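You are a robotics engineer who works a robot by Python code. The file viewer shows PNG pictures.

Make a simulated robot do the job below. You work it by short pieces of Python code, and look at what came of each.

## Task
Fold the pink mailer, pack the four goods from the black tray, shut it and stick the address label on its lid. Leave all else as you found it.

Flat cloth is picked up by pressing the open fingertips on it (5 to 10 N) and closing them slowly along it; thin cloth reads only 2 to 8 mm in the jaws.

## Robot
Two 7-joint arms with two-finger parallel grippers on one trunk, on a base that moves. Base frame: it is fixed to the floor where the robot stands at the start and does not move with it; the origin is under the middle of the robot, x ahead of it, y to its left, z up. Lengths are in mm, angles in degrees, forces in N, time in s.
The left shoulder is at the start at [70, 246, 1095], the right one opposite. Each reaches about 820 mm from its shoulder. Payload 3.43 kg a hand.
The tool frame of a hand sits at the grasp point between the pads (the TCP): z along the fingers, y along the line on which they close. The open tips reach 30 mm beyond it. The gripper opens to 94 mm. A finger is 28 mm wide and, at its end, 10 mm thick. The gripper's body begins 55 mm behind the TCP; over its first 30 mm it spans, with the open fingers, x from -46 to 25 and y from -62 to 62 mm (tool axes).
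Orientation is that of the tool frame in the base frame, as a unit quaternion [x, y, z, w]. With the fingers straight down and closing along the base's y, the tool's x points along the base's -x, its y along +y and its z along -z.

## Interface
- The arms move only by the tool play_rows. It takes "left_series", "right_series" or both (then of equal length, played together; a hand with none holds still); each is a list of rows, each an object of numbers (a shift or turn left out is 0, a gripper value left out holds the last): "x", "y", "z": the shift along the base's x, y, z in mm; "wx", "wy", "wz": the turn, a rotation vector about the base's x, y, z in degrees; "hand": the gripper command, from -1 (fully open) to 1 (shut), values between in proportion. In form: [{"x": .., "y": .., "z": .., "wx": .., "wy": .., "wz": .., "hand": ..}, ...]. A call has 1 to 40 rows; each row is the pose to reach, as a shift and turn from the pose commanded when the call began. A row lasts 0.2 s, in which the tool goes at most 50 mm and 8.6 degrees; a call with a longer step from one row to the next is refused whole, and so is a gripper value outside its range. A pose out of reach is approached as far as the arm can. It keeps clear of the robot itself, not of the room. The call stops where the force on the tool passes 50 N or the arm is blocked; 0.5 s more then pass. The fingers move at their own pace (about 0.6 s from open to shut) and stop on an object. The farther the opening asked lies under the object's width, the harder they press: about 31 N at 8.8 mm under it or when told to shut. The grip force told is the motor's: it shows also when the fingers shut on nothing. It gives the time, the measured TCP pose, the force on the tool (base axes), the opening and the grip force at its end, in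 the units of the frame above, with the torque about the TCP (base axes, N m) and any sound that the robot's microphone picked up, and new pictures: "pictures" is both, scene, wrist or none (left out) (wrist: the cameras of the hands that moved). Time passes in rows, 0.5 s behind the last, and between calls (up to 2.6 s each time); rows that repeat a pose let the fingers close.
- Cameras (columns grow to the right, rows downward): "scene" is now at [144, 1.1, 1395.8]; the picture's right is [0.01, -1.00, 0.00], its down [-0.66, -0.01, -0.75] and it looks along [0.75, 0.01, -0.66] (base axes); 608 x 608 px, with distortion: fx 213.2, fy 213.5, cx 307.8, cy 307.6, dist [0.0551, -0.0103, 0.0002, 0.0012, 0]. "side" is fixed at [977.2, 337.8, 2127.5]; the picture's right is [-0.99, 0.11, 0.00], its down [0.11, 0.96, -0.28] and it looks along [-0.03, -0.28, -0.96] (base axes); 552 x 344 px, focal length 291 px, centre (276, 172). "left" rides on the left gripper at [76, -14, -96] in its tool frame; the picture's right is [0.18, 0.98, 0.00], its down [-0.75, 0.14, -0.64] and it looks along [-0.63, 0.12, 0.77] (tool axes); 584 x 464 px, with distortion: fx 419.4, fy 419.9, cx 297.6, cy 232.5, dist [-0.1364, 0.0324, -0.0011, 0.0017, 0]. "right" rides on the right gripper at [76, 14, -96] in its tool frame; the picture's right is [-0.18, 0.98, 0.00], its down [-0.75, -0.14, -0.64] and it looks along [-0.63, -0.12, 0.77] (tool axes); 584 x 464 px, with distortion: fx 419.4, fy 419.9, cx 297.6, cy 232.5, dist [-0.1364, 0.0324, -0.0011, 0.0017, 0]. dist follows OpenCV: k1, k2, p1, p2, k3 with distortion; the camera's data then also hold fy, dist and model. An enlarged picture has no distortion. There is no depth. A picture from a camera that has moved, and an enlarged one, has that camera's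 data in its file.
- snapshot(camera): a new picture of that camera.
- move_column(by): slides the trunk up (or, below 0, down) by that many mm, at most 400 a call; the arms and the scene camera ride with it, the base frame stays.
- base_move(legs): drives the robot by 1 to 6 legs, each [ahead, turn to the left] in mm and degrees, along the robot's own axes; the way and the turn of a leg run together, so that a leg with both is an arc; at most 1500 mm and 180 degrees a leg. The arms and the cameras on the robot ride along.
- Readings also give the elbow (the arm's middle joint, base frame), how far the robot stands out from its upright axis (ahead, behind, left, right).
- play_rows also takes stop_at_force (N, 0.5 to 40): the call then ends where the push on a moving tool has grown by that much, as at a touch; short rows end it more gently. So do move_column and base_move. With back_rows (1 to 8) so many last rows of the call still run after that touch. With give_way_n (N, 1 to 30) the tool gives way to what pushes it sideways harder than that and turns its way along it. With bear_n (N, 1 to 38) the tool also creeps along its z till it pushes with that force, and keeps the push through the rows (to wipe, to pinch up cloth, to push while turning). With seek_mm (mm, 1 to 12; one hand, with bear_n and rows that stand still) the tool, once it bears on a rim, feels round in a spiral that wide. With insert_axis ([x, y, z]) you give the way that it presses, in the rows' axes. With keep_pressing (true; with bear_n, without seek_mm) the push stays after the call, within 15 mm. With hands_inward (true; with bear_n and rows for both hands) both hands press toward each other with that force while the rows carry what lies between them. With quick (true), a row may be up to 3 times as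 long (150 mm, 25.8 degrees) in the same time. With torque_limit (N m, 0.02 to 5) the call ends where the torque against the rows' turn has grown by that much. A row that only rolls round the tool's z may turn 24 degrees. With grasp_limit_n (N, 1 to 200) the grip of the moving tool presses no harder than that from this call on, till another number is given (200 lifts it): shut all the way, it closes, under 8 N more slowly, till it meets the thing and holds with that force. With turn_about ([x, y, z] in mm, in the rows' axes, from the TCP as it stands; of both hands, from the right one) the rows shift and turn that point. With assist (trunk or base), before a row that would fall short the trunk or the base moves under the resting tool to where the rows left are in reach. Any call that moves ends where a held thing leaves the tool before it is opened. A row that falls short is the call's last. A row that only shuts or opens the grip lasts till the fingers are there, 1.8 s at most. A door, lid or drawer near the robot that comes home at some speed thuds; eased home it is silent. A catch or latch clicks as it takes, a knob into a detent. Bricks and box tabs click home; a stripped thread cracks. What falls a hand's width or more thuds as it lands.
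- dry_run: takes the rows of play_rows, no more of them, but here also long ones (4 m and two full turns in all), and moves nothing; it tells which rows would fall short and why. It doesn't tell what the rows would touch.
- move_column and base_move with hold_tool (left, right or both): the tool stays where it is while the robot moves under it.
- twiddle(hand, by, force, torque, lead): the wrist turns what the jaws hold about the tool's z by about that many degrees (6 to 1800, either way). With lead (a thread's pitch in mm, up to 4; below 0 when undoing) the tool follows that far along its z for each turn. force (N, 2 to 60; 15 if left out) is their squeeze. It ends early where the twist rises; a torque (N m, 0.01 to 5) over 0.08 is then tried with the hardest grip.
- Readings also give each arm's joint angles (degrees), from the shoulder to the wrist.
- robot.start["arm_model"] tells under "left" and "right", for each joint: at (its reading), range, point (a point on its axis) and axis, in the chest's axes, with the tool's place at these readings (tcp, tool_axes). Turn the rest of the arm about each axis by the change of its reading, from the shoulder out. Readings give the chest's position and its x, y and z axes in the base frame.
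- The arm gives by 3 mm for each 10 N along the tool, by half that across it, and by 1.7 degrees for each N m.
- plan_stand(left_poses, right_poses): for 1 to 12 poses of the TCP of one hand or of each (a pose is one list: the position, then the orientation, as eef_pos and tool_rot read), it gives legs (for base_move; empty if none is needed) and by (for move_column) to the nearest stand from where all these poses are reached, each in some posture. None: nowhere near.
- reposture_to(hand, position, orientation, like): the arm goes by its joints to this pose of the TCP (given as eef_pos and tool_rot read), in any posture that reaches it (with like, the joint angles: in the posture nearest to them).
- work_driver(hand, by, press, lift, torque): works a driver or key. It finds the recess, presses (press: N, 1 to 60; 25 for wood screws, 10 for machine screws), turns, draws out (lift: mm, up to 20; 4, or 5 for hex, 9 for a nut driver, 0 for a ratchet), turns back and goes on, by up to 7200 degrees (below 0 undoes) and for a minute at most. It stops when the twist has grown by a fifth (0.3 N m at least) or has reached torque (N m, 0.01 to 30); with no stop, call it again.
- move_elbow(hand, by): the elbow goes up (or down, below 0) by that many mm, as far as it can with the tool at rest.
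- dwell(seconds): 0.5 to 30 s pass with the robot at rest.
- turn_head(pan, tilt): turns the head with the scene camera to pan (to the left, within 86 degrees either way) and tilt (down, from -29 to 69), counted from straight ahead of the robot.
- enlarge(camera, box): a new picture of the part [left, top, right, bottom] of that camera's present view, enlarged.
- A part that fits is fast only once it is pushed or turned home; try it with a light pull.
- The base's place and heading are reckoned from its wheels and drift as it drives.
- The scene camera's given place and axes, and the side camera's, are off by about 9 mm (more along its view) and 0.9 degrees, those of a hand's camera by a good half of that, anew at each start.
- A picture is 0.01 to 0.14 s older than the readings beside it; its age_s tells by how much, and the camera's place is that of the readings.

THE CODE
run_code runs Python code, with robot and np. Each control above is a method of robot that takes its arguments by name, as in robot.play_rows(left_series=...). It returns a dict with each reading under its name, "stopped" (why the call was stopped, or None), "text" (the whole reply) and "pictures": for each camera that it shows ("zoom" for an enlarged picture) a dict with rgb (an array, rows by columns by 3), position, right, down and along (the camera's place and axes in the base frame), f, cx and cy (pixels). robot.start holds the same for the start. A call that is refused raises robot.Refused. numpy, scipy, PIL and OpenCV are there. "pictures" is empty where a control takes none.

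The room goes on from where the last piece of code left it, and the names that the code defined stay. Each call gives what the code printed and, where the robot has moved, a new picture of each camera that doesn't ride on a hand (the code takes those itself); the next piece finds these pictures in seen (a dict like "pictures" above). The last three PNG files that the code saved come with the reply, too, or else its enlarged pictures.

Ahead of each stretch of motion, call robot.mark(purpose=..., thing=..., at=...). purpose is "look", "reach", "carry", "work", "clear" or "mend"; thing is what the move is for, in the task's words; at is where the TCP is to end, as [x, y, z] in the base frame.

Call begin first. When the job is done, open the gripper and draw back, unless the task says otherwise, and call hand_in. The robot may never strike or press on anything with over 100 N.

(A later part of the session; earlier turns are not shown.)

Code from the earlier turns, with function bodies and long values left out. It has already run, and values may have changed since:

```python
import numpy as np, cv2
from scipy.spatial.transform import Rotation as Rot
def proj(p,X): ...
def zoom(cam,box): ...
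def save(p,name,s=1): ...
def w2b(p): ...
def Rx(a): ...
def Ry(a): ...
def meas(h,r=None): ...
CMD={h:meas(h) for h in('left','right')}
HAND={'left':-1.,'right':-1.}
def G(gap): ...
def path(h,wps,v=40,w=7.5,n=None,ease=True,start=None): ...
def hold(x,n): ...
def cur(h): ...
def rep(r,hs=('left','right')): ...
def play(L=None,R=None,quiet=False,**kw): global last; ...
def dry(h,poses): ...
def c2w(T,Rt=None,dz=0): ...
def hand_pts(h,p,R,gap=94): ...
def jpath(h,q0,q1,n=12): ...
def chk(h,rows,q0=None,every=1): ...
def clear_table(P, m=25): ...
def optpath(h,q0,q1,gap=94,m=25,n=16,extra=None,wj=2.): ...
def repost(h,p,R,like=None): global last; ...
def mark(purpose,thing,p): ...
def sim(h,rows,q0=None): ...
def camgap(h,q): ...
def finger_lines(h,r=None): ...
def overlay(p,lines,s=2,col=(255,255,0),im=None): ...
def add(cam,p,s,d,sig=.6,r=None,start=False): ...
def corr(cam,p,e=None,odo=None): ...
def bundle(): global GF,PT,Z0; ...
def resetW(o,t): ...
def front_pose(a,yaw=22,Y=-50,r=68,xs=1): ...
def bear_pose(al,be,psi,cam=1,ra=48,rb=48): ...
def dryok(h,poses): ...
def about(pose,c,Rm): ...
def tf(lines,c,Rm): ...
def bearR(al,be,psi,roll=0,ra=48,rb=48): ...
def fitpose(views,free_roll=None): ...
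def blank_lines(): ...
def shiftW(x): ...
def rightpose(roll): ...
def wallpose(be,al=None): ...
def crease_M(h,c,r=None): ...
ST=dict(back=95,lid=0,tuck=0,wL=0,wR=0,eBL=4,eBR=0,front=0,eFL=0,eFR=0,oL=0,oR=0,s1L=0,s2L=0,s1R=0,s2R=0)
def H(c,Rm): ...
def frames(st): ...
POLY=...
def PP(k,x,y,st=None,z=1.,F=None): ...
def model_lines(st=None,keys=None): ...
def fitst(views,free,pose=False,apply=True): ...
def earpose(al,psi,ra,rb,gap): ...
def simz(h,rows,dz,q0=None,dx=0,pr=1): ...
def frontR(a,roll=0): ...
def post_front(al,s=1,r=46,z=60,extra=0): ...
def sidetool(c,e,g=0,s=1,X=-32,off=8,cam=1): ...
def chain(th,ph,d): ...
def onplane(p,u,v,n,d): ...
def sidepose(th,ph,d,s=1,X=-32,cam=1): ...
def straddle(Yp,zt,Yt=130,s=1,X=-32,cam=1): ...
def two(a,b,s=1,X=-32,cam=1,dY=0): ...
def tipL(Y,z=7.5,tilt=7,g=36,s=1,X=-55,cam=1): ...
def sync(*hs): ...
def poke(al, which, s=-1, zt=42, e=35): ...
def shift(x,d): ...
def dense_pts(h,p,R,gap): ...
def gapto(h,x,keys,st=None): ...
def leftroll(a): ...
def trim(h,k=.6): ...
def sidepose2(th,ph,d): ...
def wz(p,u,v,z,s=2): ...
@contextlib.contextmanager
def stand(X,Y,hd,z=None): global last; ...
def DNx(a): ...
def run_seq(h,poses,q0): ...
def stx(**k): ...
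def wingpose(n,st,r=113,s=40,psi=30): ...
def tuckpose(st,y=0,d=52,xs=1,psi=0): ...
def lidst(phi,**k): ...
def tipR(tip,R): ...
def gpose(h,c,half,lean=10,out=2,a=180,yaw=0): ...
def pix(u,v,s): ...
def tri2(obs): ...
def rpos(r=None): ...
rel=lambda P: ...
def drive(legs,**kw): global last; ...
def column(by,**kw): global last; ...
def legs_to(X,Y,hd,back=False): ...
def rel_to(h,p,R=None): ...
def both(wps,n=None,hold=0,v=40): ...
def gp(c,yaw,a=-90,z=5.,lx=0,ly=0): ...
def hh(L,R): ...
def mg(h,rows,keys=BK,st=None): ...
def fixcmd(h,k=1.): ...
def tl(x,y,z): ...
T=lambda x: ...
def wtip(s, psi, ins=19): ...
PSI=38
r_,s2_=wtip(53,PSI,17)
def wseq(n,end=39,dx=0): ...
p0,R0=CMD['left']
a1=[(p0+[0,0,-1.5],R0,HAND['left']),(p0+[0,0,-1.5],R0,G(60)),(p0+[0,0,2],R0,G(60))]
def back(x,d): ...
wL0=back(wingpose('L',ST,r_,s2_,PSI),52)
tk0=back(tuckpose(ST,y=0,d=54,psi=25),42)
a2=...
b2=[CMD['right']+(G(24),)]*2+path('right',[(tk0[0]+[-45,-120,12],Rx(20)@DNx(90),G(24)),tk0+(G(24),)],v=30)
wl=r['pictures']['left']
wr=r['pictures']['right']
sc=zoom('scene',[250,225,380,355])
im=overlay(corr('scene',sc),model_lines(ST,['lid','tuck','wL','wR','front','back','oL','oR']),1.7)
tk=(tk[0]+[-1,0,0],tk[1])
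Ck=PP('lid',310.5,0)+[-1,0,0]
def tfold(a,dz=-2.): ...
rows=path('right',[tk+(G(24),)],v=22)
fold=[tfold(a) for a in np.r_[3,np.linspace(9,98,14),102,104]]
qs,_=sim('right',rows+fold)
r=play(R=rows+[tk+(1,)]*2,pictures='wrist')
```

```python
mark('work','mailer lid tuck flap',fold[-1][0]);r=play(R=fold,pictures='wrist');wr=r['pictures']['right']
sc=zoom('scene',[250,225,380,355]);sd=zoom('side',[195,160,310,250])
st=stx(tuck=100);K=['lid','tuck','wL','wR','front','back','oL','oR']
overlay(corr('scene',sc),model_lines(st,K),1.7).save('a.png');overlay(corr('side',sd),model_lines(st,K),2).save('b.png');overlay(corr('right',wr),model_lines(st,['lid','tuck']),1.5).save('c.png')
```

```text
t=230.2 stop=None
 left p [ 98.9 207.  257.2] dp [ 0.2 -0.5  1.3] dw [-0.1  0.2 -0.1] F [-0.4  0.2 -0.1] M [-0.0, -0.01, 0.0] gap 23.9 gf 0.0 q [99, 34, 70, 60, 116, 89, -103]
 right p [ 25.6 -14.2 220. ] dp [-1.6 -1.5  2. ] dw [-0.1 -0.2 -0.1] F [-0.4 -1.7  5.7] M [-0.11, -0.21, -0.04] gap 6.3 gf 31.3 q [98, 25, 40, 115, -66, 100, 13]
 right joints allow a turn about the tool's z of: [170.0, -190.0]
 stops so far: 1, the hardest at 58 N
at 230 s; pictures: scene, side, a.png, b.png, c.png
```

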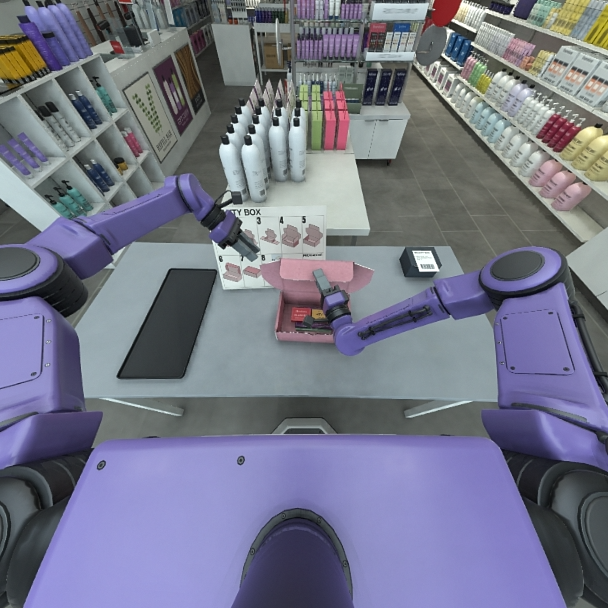

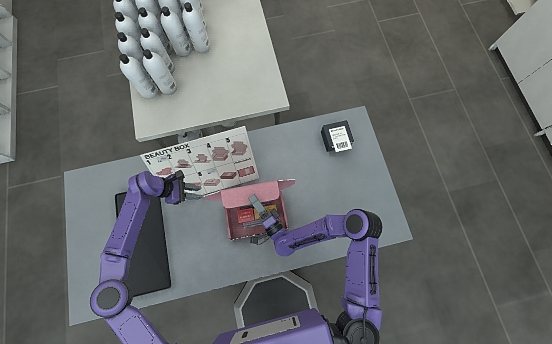

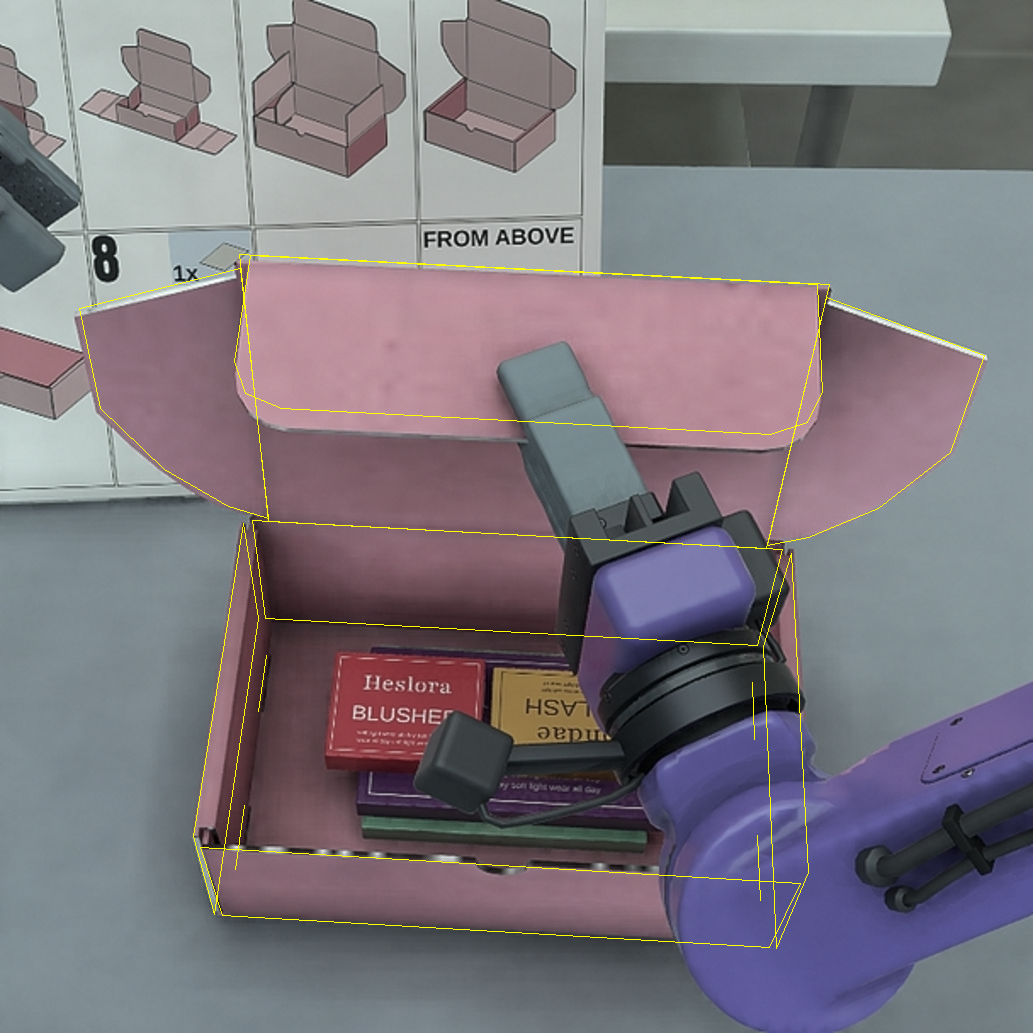

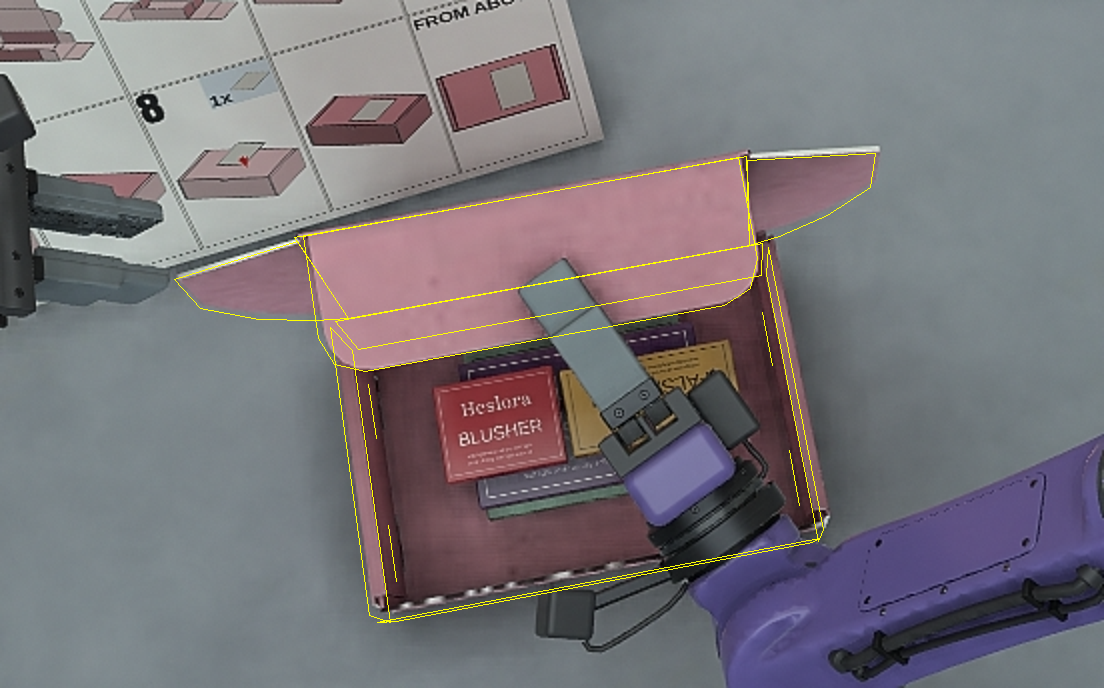

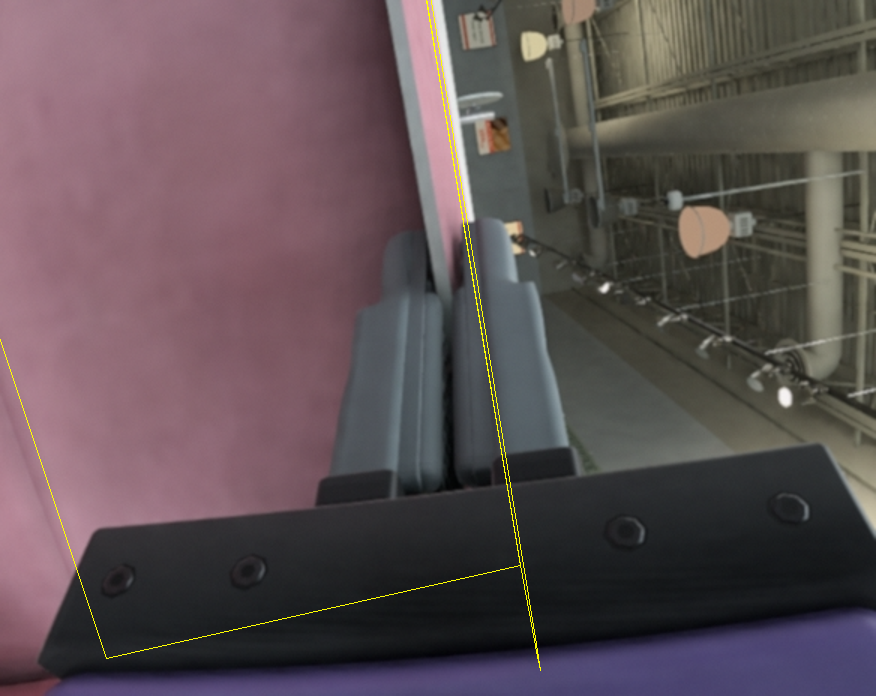

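```python
un=[tfold(a,dz=d) for a,d in((100,-1.6),(92,-1.2),(84,-.8),(76,-.4),(68,0),(61,0))]
e=un[-1];un+=[(e[0],e[1],G(26))]*2
st=stx(tuck=60)
wR0=back(wingpose('R',ST,r_,s2_,PSI),52)
b2=path('right',[back(e,46)+(G(26),),(np.array([20,-135,318.]),Rot.from_rotvec(.5*Rot.from_matrix(wR0[1]@e[1].T).as_rotvec()).as_matrix()@e[1],G(24)),(wR0[0]+[-12,-6,22],wR0[1],G(24)),wR0+(G(24),)],start=un[-1],v=32)
print(len(b2),[gapto('right',x,['tuck','lid','wR'],st)[0] for x in b2],dryok('right',un+b2))
mark('clear','mailer lid tuck flap',e[0]);r=play(R=un)
mark('reach','mailer lid wings',wR0[0]);r=play(R=b2,pictures='wrist');wr=r['pictures']['right'];wl=robot.snapshot(camera='left')['pictures']['left']
sc=zoom('scene',[250,225,380,355]);sd=zoom('side',[195,160,310,250])
overlay(corr('scene',sc),model_lines(st,K),1.7).save('a.png');overlay(corr('left',wl),model_lines(st,['lid','wL','tuck']),1.6).save('b.png');overlay(corr('right',wr),model_lines(st,['lid','tuck','wR']),1.6).save('c.png')
```

```text
12 [8, 12, 15, 16, 20, 31, 38, 48, 61, 57, 41, 31] (True, 'every row is in reach')
t=232.1 stop=None
 left p [ 99.4 207.6 256.8] dp [0.8 0.1 0.9] dw [-0.1  0.3 -0.1] F [ 0.1 -0.  -0.2] M [-0.0, -0.04, -0.05] gap 23.9 gf 0.1 q [99, 34, 70, 60, 116, 89, -103]
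 right p [ 38.2 -13.4 268.1] dp [ 0.1 -0.7 -1.4] dw [-0.1 -0.1  0.3] F [-0.9  0.4 -0.3] M [-0.02, 0.0, -0.01] gap 25.7 gf 0.1 q [122, 35, 48, 123, 11, 48, 18]
 right joints allow a turn about the tool's z of: [250.0, -160.0]
 stops so far: 1, the hardest at 58 N
t=235.1 stop=None
 left p [ 99.4 207.3 257. ] dp [ 0.7 -0.2  1.1] dw [ 0.   0.3 -0.1] F [-0.8  0.2  0.4] M [-0.01, -0.01, 0.01] gap 23.9 gf 0.0 q [99, 34, 70, 60, 116, 89, -103]
 right p [  98.5 -206.4  258.1] dp [-0.2  1.1  2.2] dw [0.3 0.2 0.2] F [-0.1 -0.8  0.8] M [-0.0, -0.01, 0.02] gap 24.7 gf 0.1 q [114, 45, 48, 72, 132, 81, -105]
 right joints allow a turn about the tool's z of: [290.0, -70.0]
 stops so far: 1, the hardest at 58 N
at 235 s; pictures: scene, side, a.png, b.png, c.png
```

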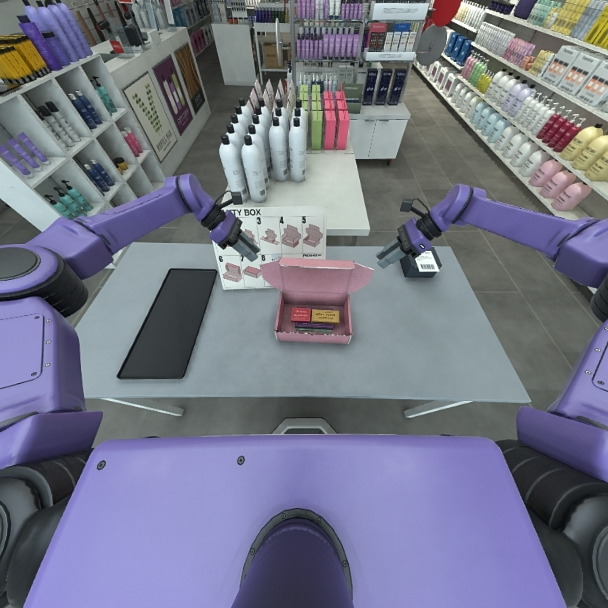

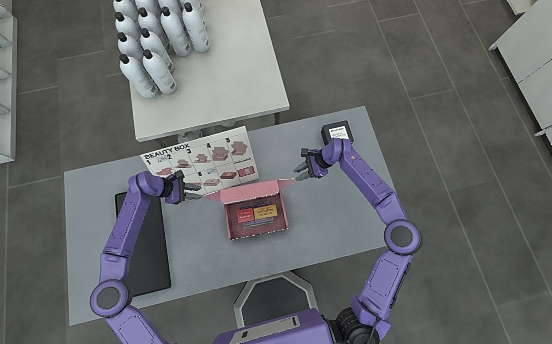

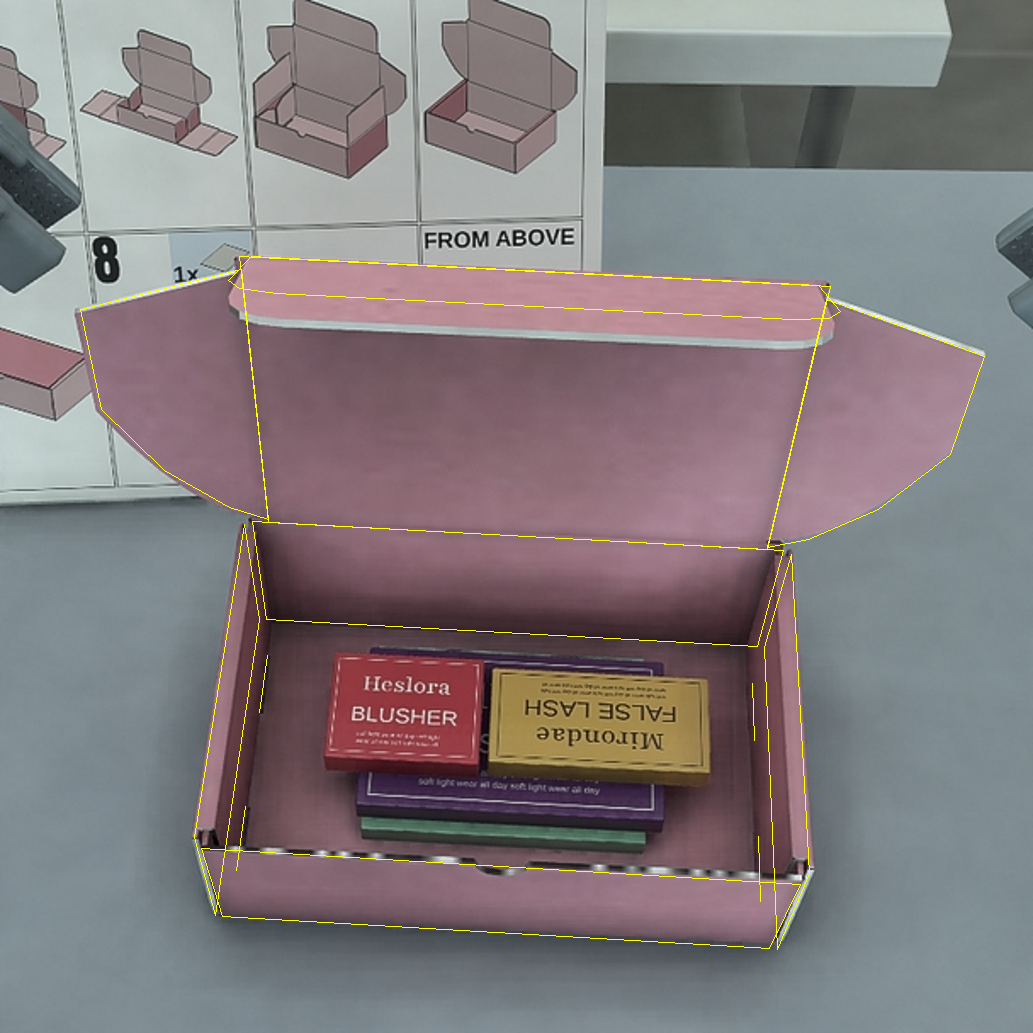

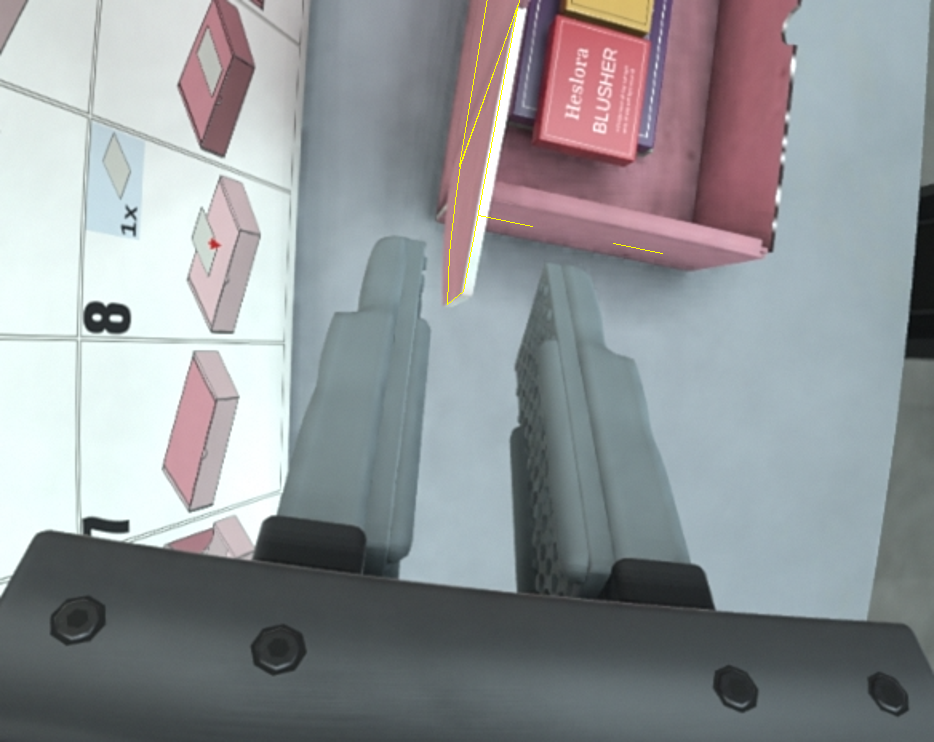

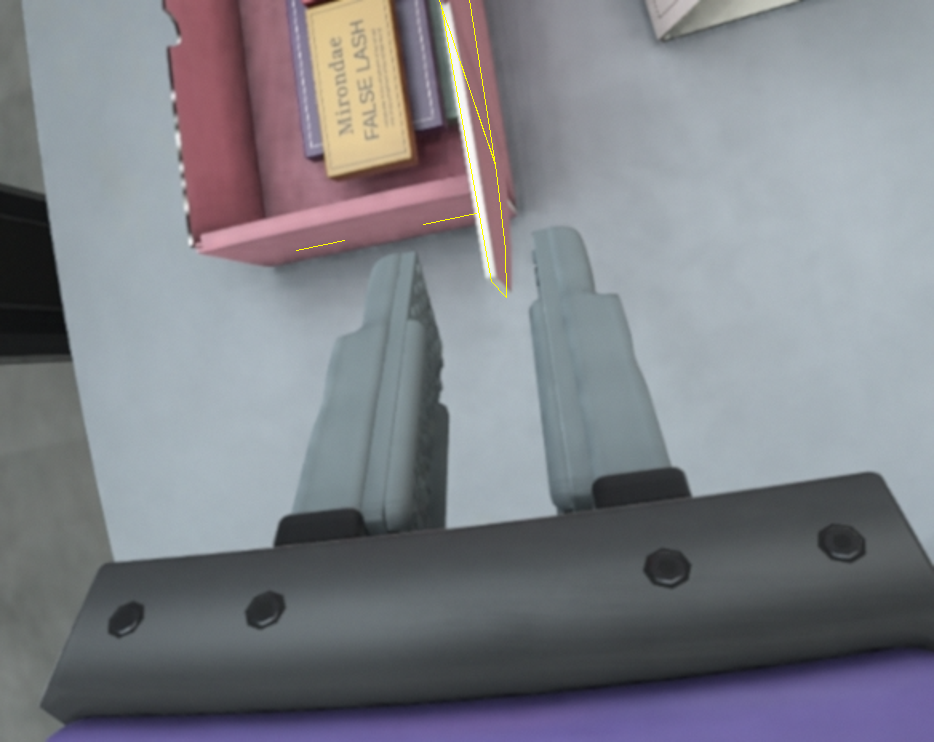

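```python
x=fitst([('scene',sc,1.7,[(('tuck',382,90),(272,324)),(('tuck',382,-90),(793,345)),(('wL',279,182),(76,313)),(('wR',279,-182),(985,353))])],['tuck','lid'],apply=False)
TK=x[0]
def fine_gap(h,x,key,st):
    # panel sampled densely, against the hand's boxes
    F=frames(st)[key];poly=np.array(POLY[key]);pts=np.concatenate([a+(b-a)*np.linspace(0,1,60)[:,None] for a,b in zip(poly,np.roll(poly,-1,0))])
    gx,gy=np.meshgrid(np.arange(poly[:,0].min(),poly[:,0].max(),4),np.arange(poly[:,1].min(),poly[:,1].max(),4));gg=np.c_[gx.ravel(),gy.ravel()]
    gg=gg[[cv2.pointPolygonTest(poly.astype(np.float32),(float(a),float(b)),False)>0 for a,b in gg]];pts=np.r_[pts,gg]
    P=(F@np.c_[pts,np.ones(len(pts)),np.ones(len(pts))].T).T[:,:3];Q_=(P-x[0])@x[1];g=47*(1-x[2])/2;cy=-14 if h=='left' else 14
    bx={'tip+':([-14,g-1,8],[14,g+10,30]),'tip-':([-14,-g-10,8],[14,-g+1,30]),'fin+':([-14,g-2,-55],[14,g+16,8]),'fin-':([-14,-g-16,-55],[14,-g+2,8]),'body':([-25,-max(52,g+16),-105],[25,max(52,g+16),-55]),'blk':([-46,-18,-100],[0,18,-55]),'cam':([60,cy-18,-121],[100,cy+18,-83]),'wr':([-44,-44,-215],[44,44,-110])}
    d={k:np.linalg.norm(np.maximum(0,np.maximum(np.array(a)-Q_,Q_-np.array(b))),axis=1).min()-1.35 for k,(a,b) in bx.items()};k=min(d,key=d.get);return round(d[k],1),k
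for psi in(38,44,50,56):
  for s_ in(53,58,63):
    r2,s2=wtip(s_,psi,17);out=[]
    for w in(80,90,96):
        st=lidst(40,wL=w,tuck=TK);x=wingpose('L',st,r2,s2,psi);out.append(fine_gap('left',x+(G(3),),'tuck',st))
    print(psi,s_,np.round([r2,s2]),out,'walls',min(fine_gap('left',x+(G(14),),k,st) for k in('iL','oL','front')))
```

```text
{'tuck': 66.6, 'lid': -2.0} [] res [ 2.  -1.8 -2.8  1.4  2.1 -1.  -0.2  3. ]
38 53 [114.  43.] [(np.float64(13.6), 'fin+'), (np.float64(9.4), 'fin+'), (np.float64(6.5), 'fin+')] walls (np.float64(23.3), 'tip-')
38 58 [113.  48.] [(np.float64(18.6), 'fin+'), (np.float64(14.4), 'fin+'), (np.float64(11.6), 'fin+')] walls (np.float64(18.3), 'tip-')
38 63 [111.  53.] [(np.float64(23.6), 'fin+'), (np.float64(19.4), 'fin+'), (np.float64(16.0), 'body')] walls (np.float64(13.3), 'tip-')
44 53 [116.  41.] [(np.float64(18.0), 'fin+'), (np.float64(14.3), 'fin+'), (np.float64(11.8), 'fin+')] walls (np.float64(21.5), 'fin-')
44 58 [114.  46.] [(np.float64(22.8), 'fin+'), (np.float64(19.2), 'fin+'), (np.float64(16.7), 'fin+')] walls (np.float64(16.6), 'fin-')
44 63 [112.  51.] [(np.float64(27.6), 'fin+'), (np.float64(24.0), 'fin+'), (np.float64(20.9), 'body')] walls (np.float64(11.7), 'fin-')
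50 53 [117.  40.] [(np.float64(22.0), 'fin+'), (np.float64(19.0), 'fin+'), (np.float64(16.8), 'fin+')] walls (np.float64(17.9), 'fin-')
50 58 [115.  45.] [(np.float64(26.6), 'fin+'), (np.float64(23.6), 'fin+'), (np.float64(21.5), 'fin+')] walls (np.float64(13.2), 'fin-')
50 63 [113.  50.] [(np.float64(31.2), 'fin+'), (np.float64(28.2), 'fin+'), (np.float64(26.1), 'fin+')] walls (np.float64(8.6), 'fin-')
56 53 [118.  39.] [(np.float64(25.6), 'fin+'), (np.float64(23.2), 'fin+'), (np.float64(21.5), 'fin+')] walls (np.float64(13.9), 'fin-')
56 58 [117.  44.] [(np.float64(29.9), 'fin+'), (np.float64(27.5), 'fin+'), (np.float64(25.8), 'fin+')] walls (np.float64(9.5), 'fin-')
56 63 [115.  49.] [(np.float64(34.2), 'fin+'), (np.float64(31.9), 'fin+'), (np.float64(30.2), 'fin+')] walls (np.float64(5.2), 'fin-')
at 235 s; pictures: none, as the robot has not moved
```

```python
ST['tuck']=TK;ST['lid']=-2.3
PSI=39;r_,s2_=wtip(58,PSI,31);print(r_,s2_)
PH0=180-ST['back']-ST['lid']
def wp(n,ph,w,g=3.): return wingpose(n,lidst(ph,**{'w'+n:w}),r_,s2_,PSI)+(G(g) if g>3 else 1,)
tt=np.r_[.02,np.linspace(.07,.96,16),1];seq=[(np.interp(t,[0,.4,1],[PH0,PH0-3,74]),97*t) for t in tt]
seq2=[(ph,97) for ph in(72,68,63,58,53,48,44,41,39)]
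print([fine_gap('left',wp('L',ph,w)[:2]+(G(7),),'tuck',lidst(ph,wL=w)) for ph,w in seq[::3]+seq[-1:]],fine_gap('left',wp('L',39,97)[:2]+(G(7),),'lid',lidst(39,wL=97)),[fine_gap('left',wp('L',39,97,16),k,lidst(39,wL=97)) for k in('oL','front','tuck')])
rows={}
for n,h in(('L','left'),('R','right')):
    fixcmd(h,.6);rows[h]=path(h,[back(wp(n,PH0,0),30)+(G(24),),wp(n,PH0,0,24)],n=6)
    al=rows[h]+[wp(n,*x) for x in seq+seq2];print(dryok(h,al));qs,_=sim(h,al);print(np.round(qs[-1]),qs[:,3].max(),np.abs(np.diff(qs,axis=0)).max(0).round())
    pp=np.array([x[0] for x in al]);rr=Rot.from_matrix([x[1] for x in al]);print(np.linalg.norm(np.diff(pp,axis=0),axis=1).max(),np.degrees((rr[1:]*rr[:-1].inv()).magnitude()).max())
mark('reach','mailer lid wings',rows['right'][-1][0])
r=play(L=rows['left'],R=rows['right'],pictures='wrist')
save(np.hstack([r['pictures']['left']['rgb'],r['pictures']['right']['rgb']]),'a.png',1.5)
```

```text
101.92699371335242 38.49106787745504
[(np.float64(50.9), 'tip+'), (np.float64(50.7), 'tip+'), (np.float64(45.0), 'body'), (np.float64(29.9), 'body'), (np.float64(17.9), 'body'), (np.float64(6.9), 'body'), (np.float64(-0.1), 'body')] (np.float64(24.4), 'tip+') [(np.float64(16.0), 'fin-'), (np.float64(17.9), 'blk'), (np.float64(-0.1), 'body')]
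(True, 'every row is in reach')
[ 67.  26.  55. 110. -79. 127.  81.] 123.57832702505242 [ 4.  4.  4.  7. 14.  8. 17.]
13.421498805332108 6.015885642097324
(True, 'every row is in reach')
[ 66.  34.  54. 115. -85. 134.  78.] 130.64751000481067 [ 5.  4.  4.  6. 15.  8. 17.]
13.49338318072029 6.015885642097324
t=236.7 stop=None
 left p [ 91.6 171.1 203. ] dp [-1.9 -0.8  0.8] dw [0.4 0.1 0. ] F [-0.2  0.3 -0.3] M [-0.01, -0.01, -0.01] gap 23.9 gf 0.1 q [93, 32, 71, 63, 118, 80, -99]
 right p [  93.9 -171.5  201.6] dp [ 0.3  0.4 -0.6] dw [-0.4 -0.1 -0. ] F [-0.7  0.4  0.6] M [-0.01, -0.01, 0.03] gap 24.7 gf 0.1 q [107, 42, 50, 73, 135, 71, -102]
 left joints allow a turn about the tool's z of: [70.0, -280.0]
 right joints allow a turn about the tool's z of: [280.0, -70.0]
 stops so far: 1, the hardest at 58 N
at 237 s; pictures: scene, side, a.png
```

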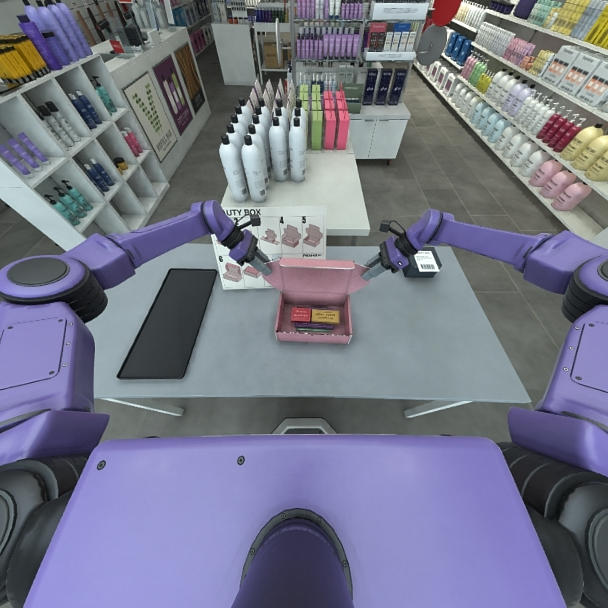

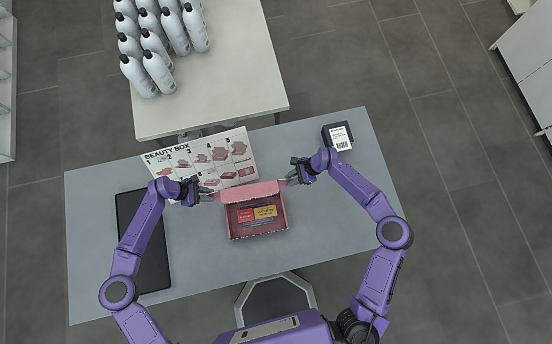

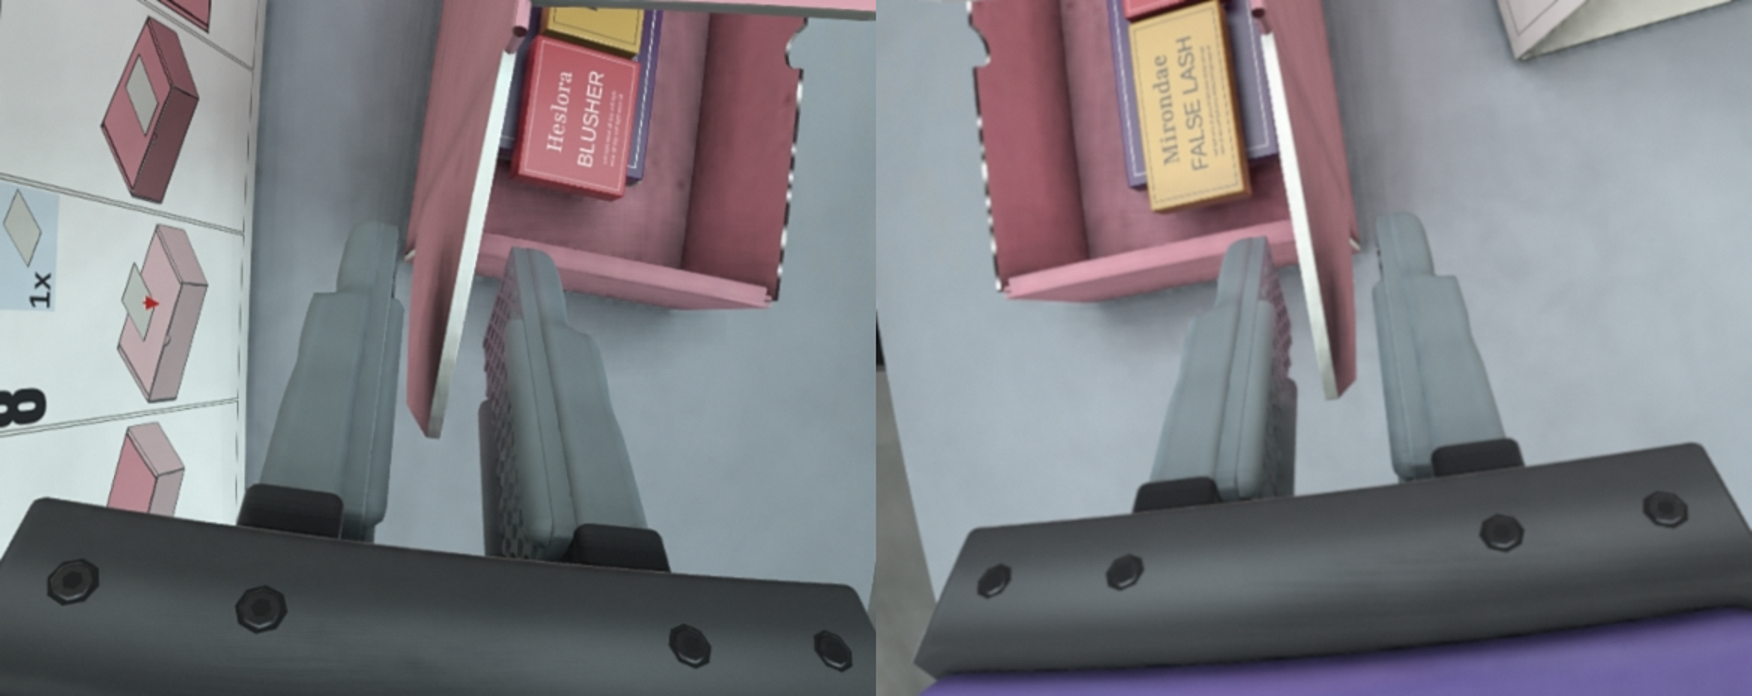

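```python
for n,h,pts in(('L','left',((432,437),(510,53))),('R','right',((1330-876,398),(1267-876,35)))):
    cam=corr(h,r['pictures'][h]);p,R=meas(h);sg=1 if n=='L' else -1
    mod=[PP('w'+n,279,sg*182),PP('w'+n,304,sg*114.5)];F=frames(ST)['lid'];nn=F[:3,2]
    obs=[onplane(cam,*pix(*a,1.5),nn,nn@mod[0]) for a in pts]
    print(h,'model',[R.T@(m-p) for m in mod],'seen',[R.T@(m-p) for m in obs],'px',[np.round((proj(cam,[w2b(m)])[0]+.5)*1.5) for m in mod])
r_,s2_=wtip(58,PSI,15);print(r_,s2_)
print([fine_gap('left',wp('L',ph,w)[:2]+(G(3),),'tuck',lidst(ph,wL=w)) for ph,w in seq[-4:]],[fine_gap('left',wp('L',39,97,16),k,lidst(39,wL=97)) for k in('oL','front','tuck')])
```

```text
left model [array([-10.6,  -1.9,  -4.2]), array([57.7, -1.9, 18.4])] seen [array([-11.7,  -2. ,  -6.4]), array([56.6, -1.9, 15.3])] px [array([434., 426.]), array([511.,  42.])]
right model [array([-9.5, -0.4, -4.9]), array([58.8, -0.4, 17.7])] seen [array([-12.1,  -0.4,  -0.4]), array([56.1, -0.4, 34.3])] px [array([453., 405.]), array([381.,  41.])]
114.36132909666395 48.56019413425244
[(np.float64(18.7), 'fin+'), (np.float64(16.5), 'fin+'), (np.float64(13.6), 'fin+'), (np.float64(12.1), 'fin+')] [(np.float64(16.0), 'fin-'), (np.float64(18.1), 'fin-'), (np.float64(11.4), 'fin+')]
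at 237 s; pictures: none, as the robot has not moved
```

```python
rows={}
for n,h in(('L','left'),('R','right')):
    fixcmd(h,.4);x=wp(n,PH0,0);rows[h]=[(x[0]+8*x[1][:,2],x[1],G(18)),(x[0],x[1],G(12)),x,x]
mark('reach','mailer lid wings',rows['right'][-1][0])
r=play(L=rows['left'],R=rows['right'],pictures='wrist')
save(np.hstack([r['pictures']['left']['rgb'],r['pictures']['right']['rgb']]),'a.png',1.4)
if all(.5<r[h+'_finger_gap']<8 for h in CMD):
    fl={h:[wp(n,*x) for x in seq] for n,h in(('L','left'),('R','right'))}
    mark('work','mailer lid wings',fl['right'][-1][0]);r=play(L=fl['left'],R=fl['right'],pictures='wrist')
    st=lidst(74,wL=97,wR=97);sc=zoom('scene',[250,225,380,355]);overlay(corr('scene',sc),model_lines(st,K),1.7).save('b.png')
    save(np.hstack([np.array(overlay(corr(h,r['pictures'][h]),model_lines(st,['lid','tuck','wL','wR']),1.5)) for h in('left','right')]),'c.png')
```

```text
t=238.1 stop=None
 left p [ 94.7 181.6 215.6] dp [ 0.1 -0.4  1. ] dw [-0.1 -0.2  0. ] F [0.  0.1 0.5] M [0.03, -0.1, 0.0] gap 2.0 gf 31.3 q [94, 34, 72, 63, 118, 81, -100]
 right p [  94.8 -183.   213.1] dp [ 0.2 -1.  -1.5] dw [ 0.1 -0.2 -0.1] F [1.6 0.9 1.4] M [0.0, -0.08, -0.06] gap 2.0 gf 31.0 q [108, 44, 50, 74, 134, 73, -103]
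 left joints allow a turn about the tool's z of: [70.0, -290.0]
 right joints allow a turn about the tool's z of: [290.0, -70.0]
 stops so far: 1, the hardest at 58 N
t=243.4 stop=None
 left p [-19.7 107.5 192.2] dp [-0.7  1.2  0.9] dw [ 0.1 -0.7  0. ] F [-0.5 -1.3  3.4] M [0.2, -0.17, -0.06] gap 2.0 gf 30.5 q [104, 28, 55, 125, 0, 94, 93]
 right p [ -18.7 -105.1  190.8] dp [ 0.3  1.2 -0.5] dw [-0.1 -0.4  0.3] F [-0.5  0.6  3.5] M [-0.05, -0.33, 0.13] gap 1.9 gf 31.2 q [107, 37, 50, 132, -4, 98, 94]
 left joints allow a turn about the tool's z of: [170.0, -160.0]
 right joints allow a turn about the tool's z of: [150.0, -180.0]
 stops so far: 1, the hardest at 58 N
at 243 s; pictures: scene, side, a.png, b.png, c.png
```

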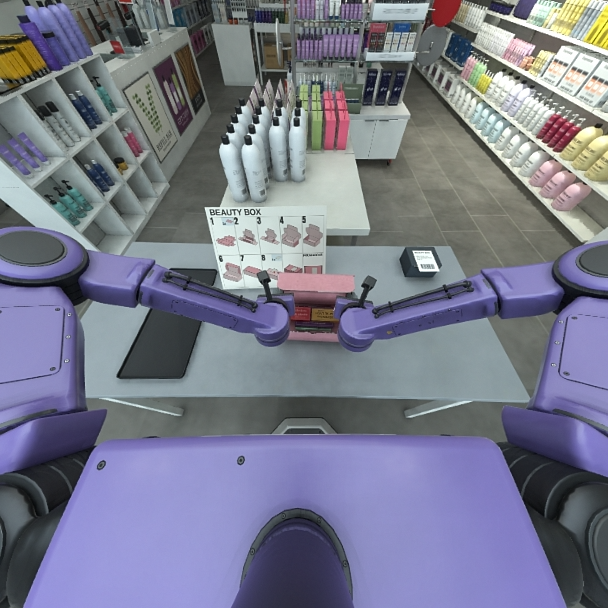

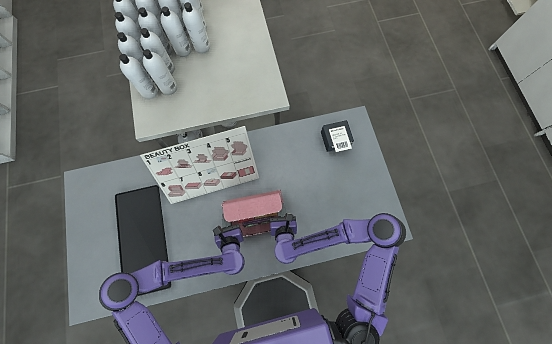

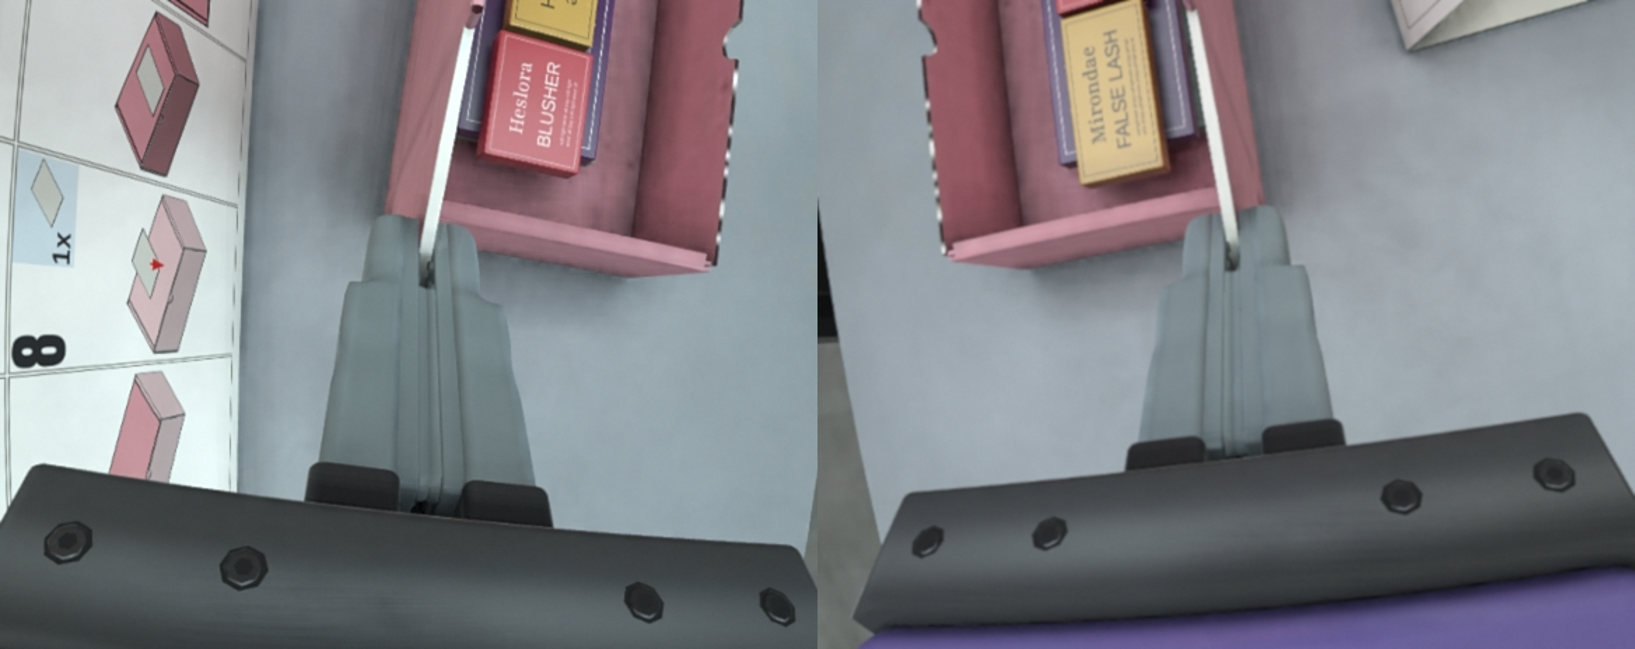

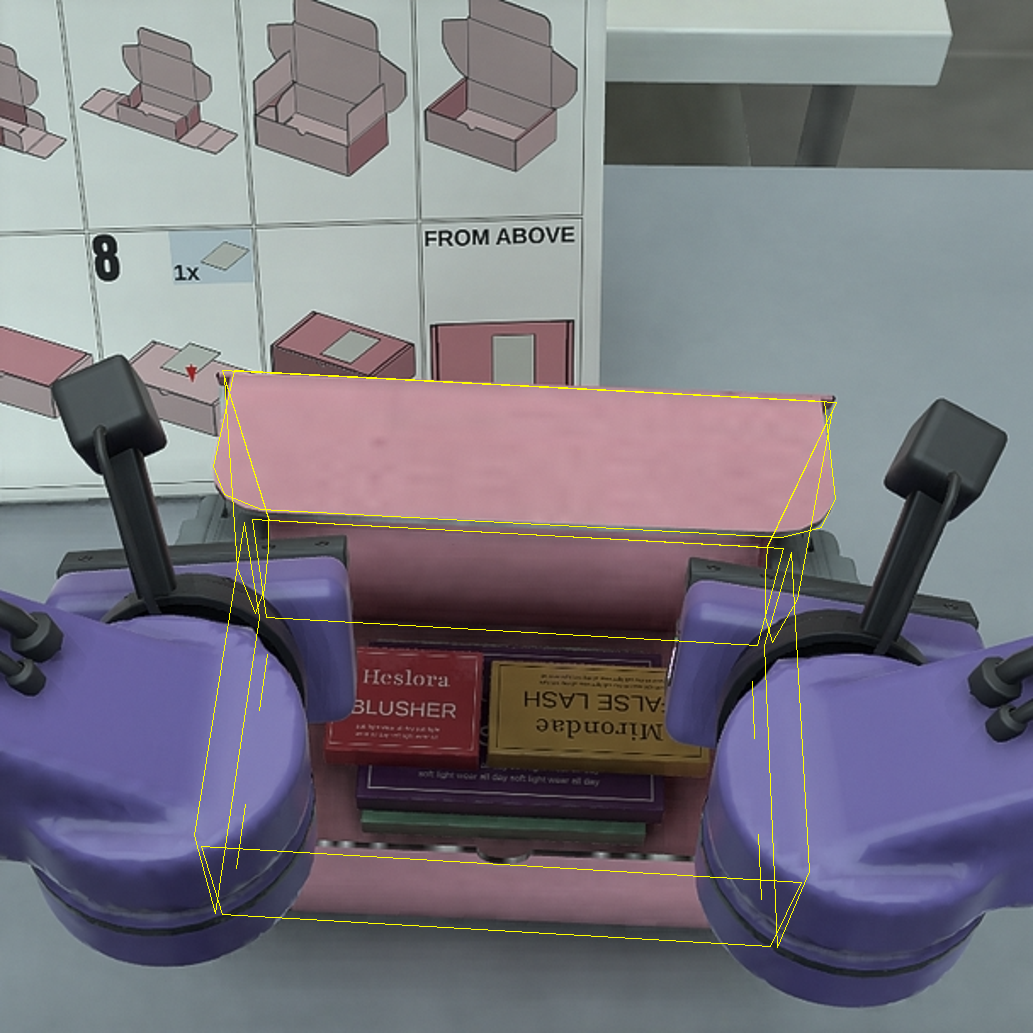

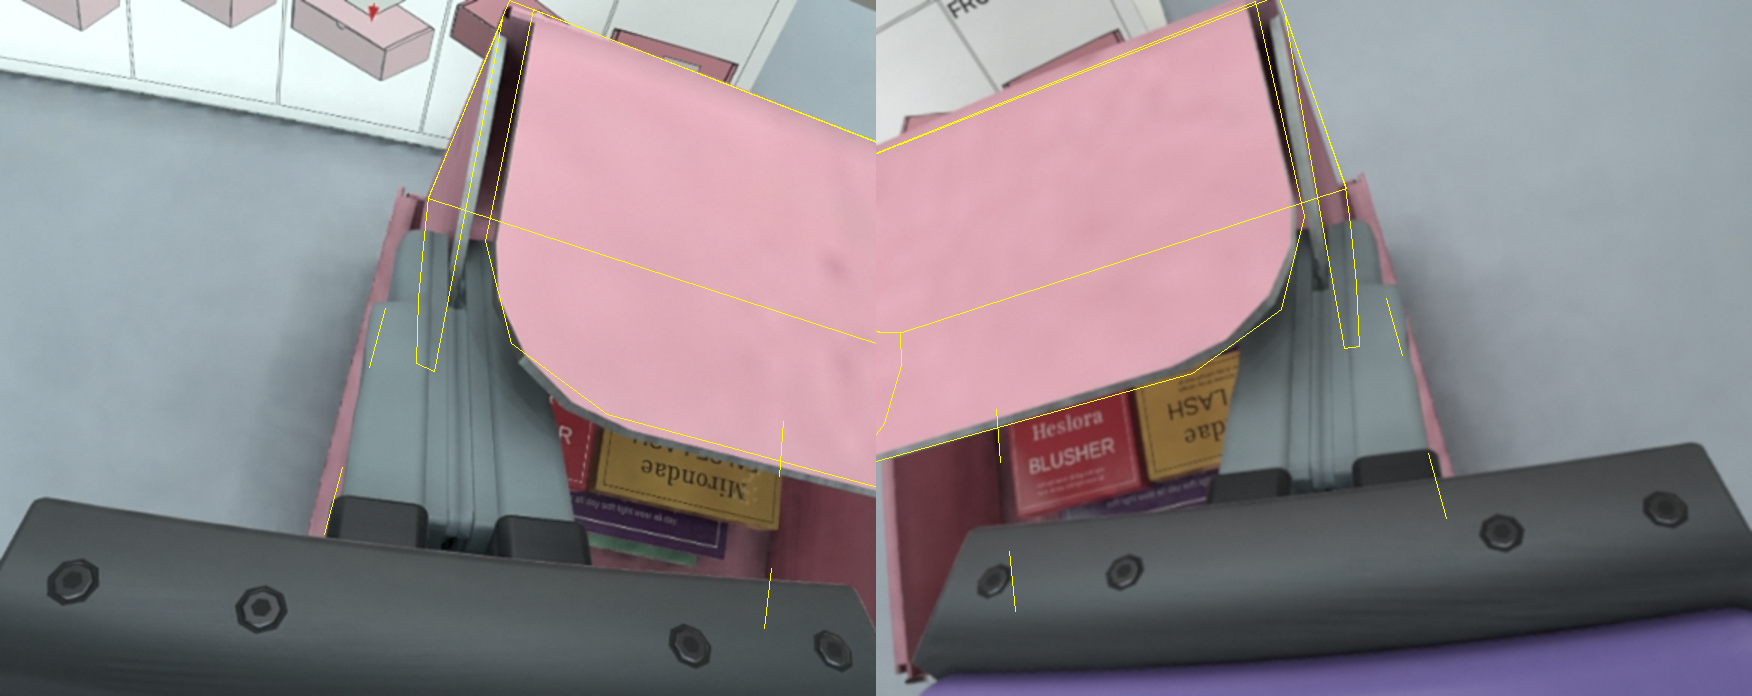

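```python
fl={h:[wp(n,*x) for x in seq2] for n,h in(('L','left'),('R','right'))}
print([dryok(h,fl[h]) for h in fl])
mark('work','mailer lid',fl['right'][-1][0]);r=play(L=fl['left'],R=fl['right'],pictures='wrist')
st=lidst(39,wL=97,wR=97);sc=zoom('scene',[250,240,380,370]);overlay(corr('scene',sc),model_lines(st,K),1.7).save('a.png')
sd=zoom('side',[200,175,310,260]);save(sd,'b.png',2);wl=r['pictures']['left'];wr=r['pictures']['right']
save(np.hstack([np.array(overlay(corr(h,r['pictures'][h]),model_lines(st,['lid','tuck','wL','wR']),1.5)) for h in('left','right')]),'c.png')
```

```text
[(True, 'every row is in reach'), (True, 'every row is in reach')]
t=245.6 stop=None
 left p [-66.1 106.6 113.9] dp [-0.3  0.3  1.8] dw [ 0.3 -0.7 -0.1] F [ 2.9 -1.   7.2] M [0.24, -0.06, -0.02] gap 2.0 gf 31.0 q [94, -10, 24, 112, -48, 148, 106]
 right p [ -65.2 -108.3  110.3] dp [ 0.7 -2.  -1.8] dw [-0.2 -0.4 -0. ] F [-0.3  3.7 -0.3] M [-0.16, -0.46, 0.2] gap 2.0 gf 31.3 q [94, -7, 19, 116, -51, 158, 105]
 left joints allow a turn about the tool's z of: [300.0, -90.0]
 right joints allow a turn about the tool's z of: [90.0, -300.0]
 stops so far: 1, the hardest at 58 N
at 246 s; pictures: scene, side, a.png, b.png, c.png
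```

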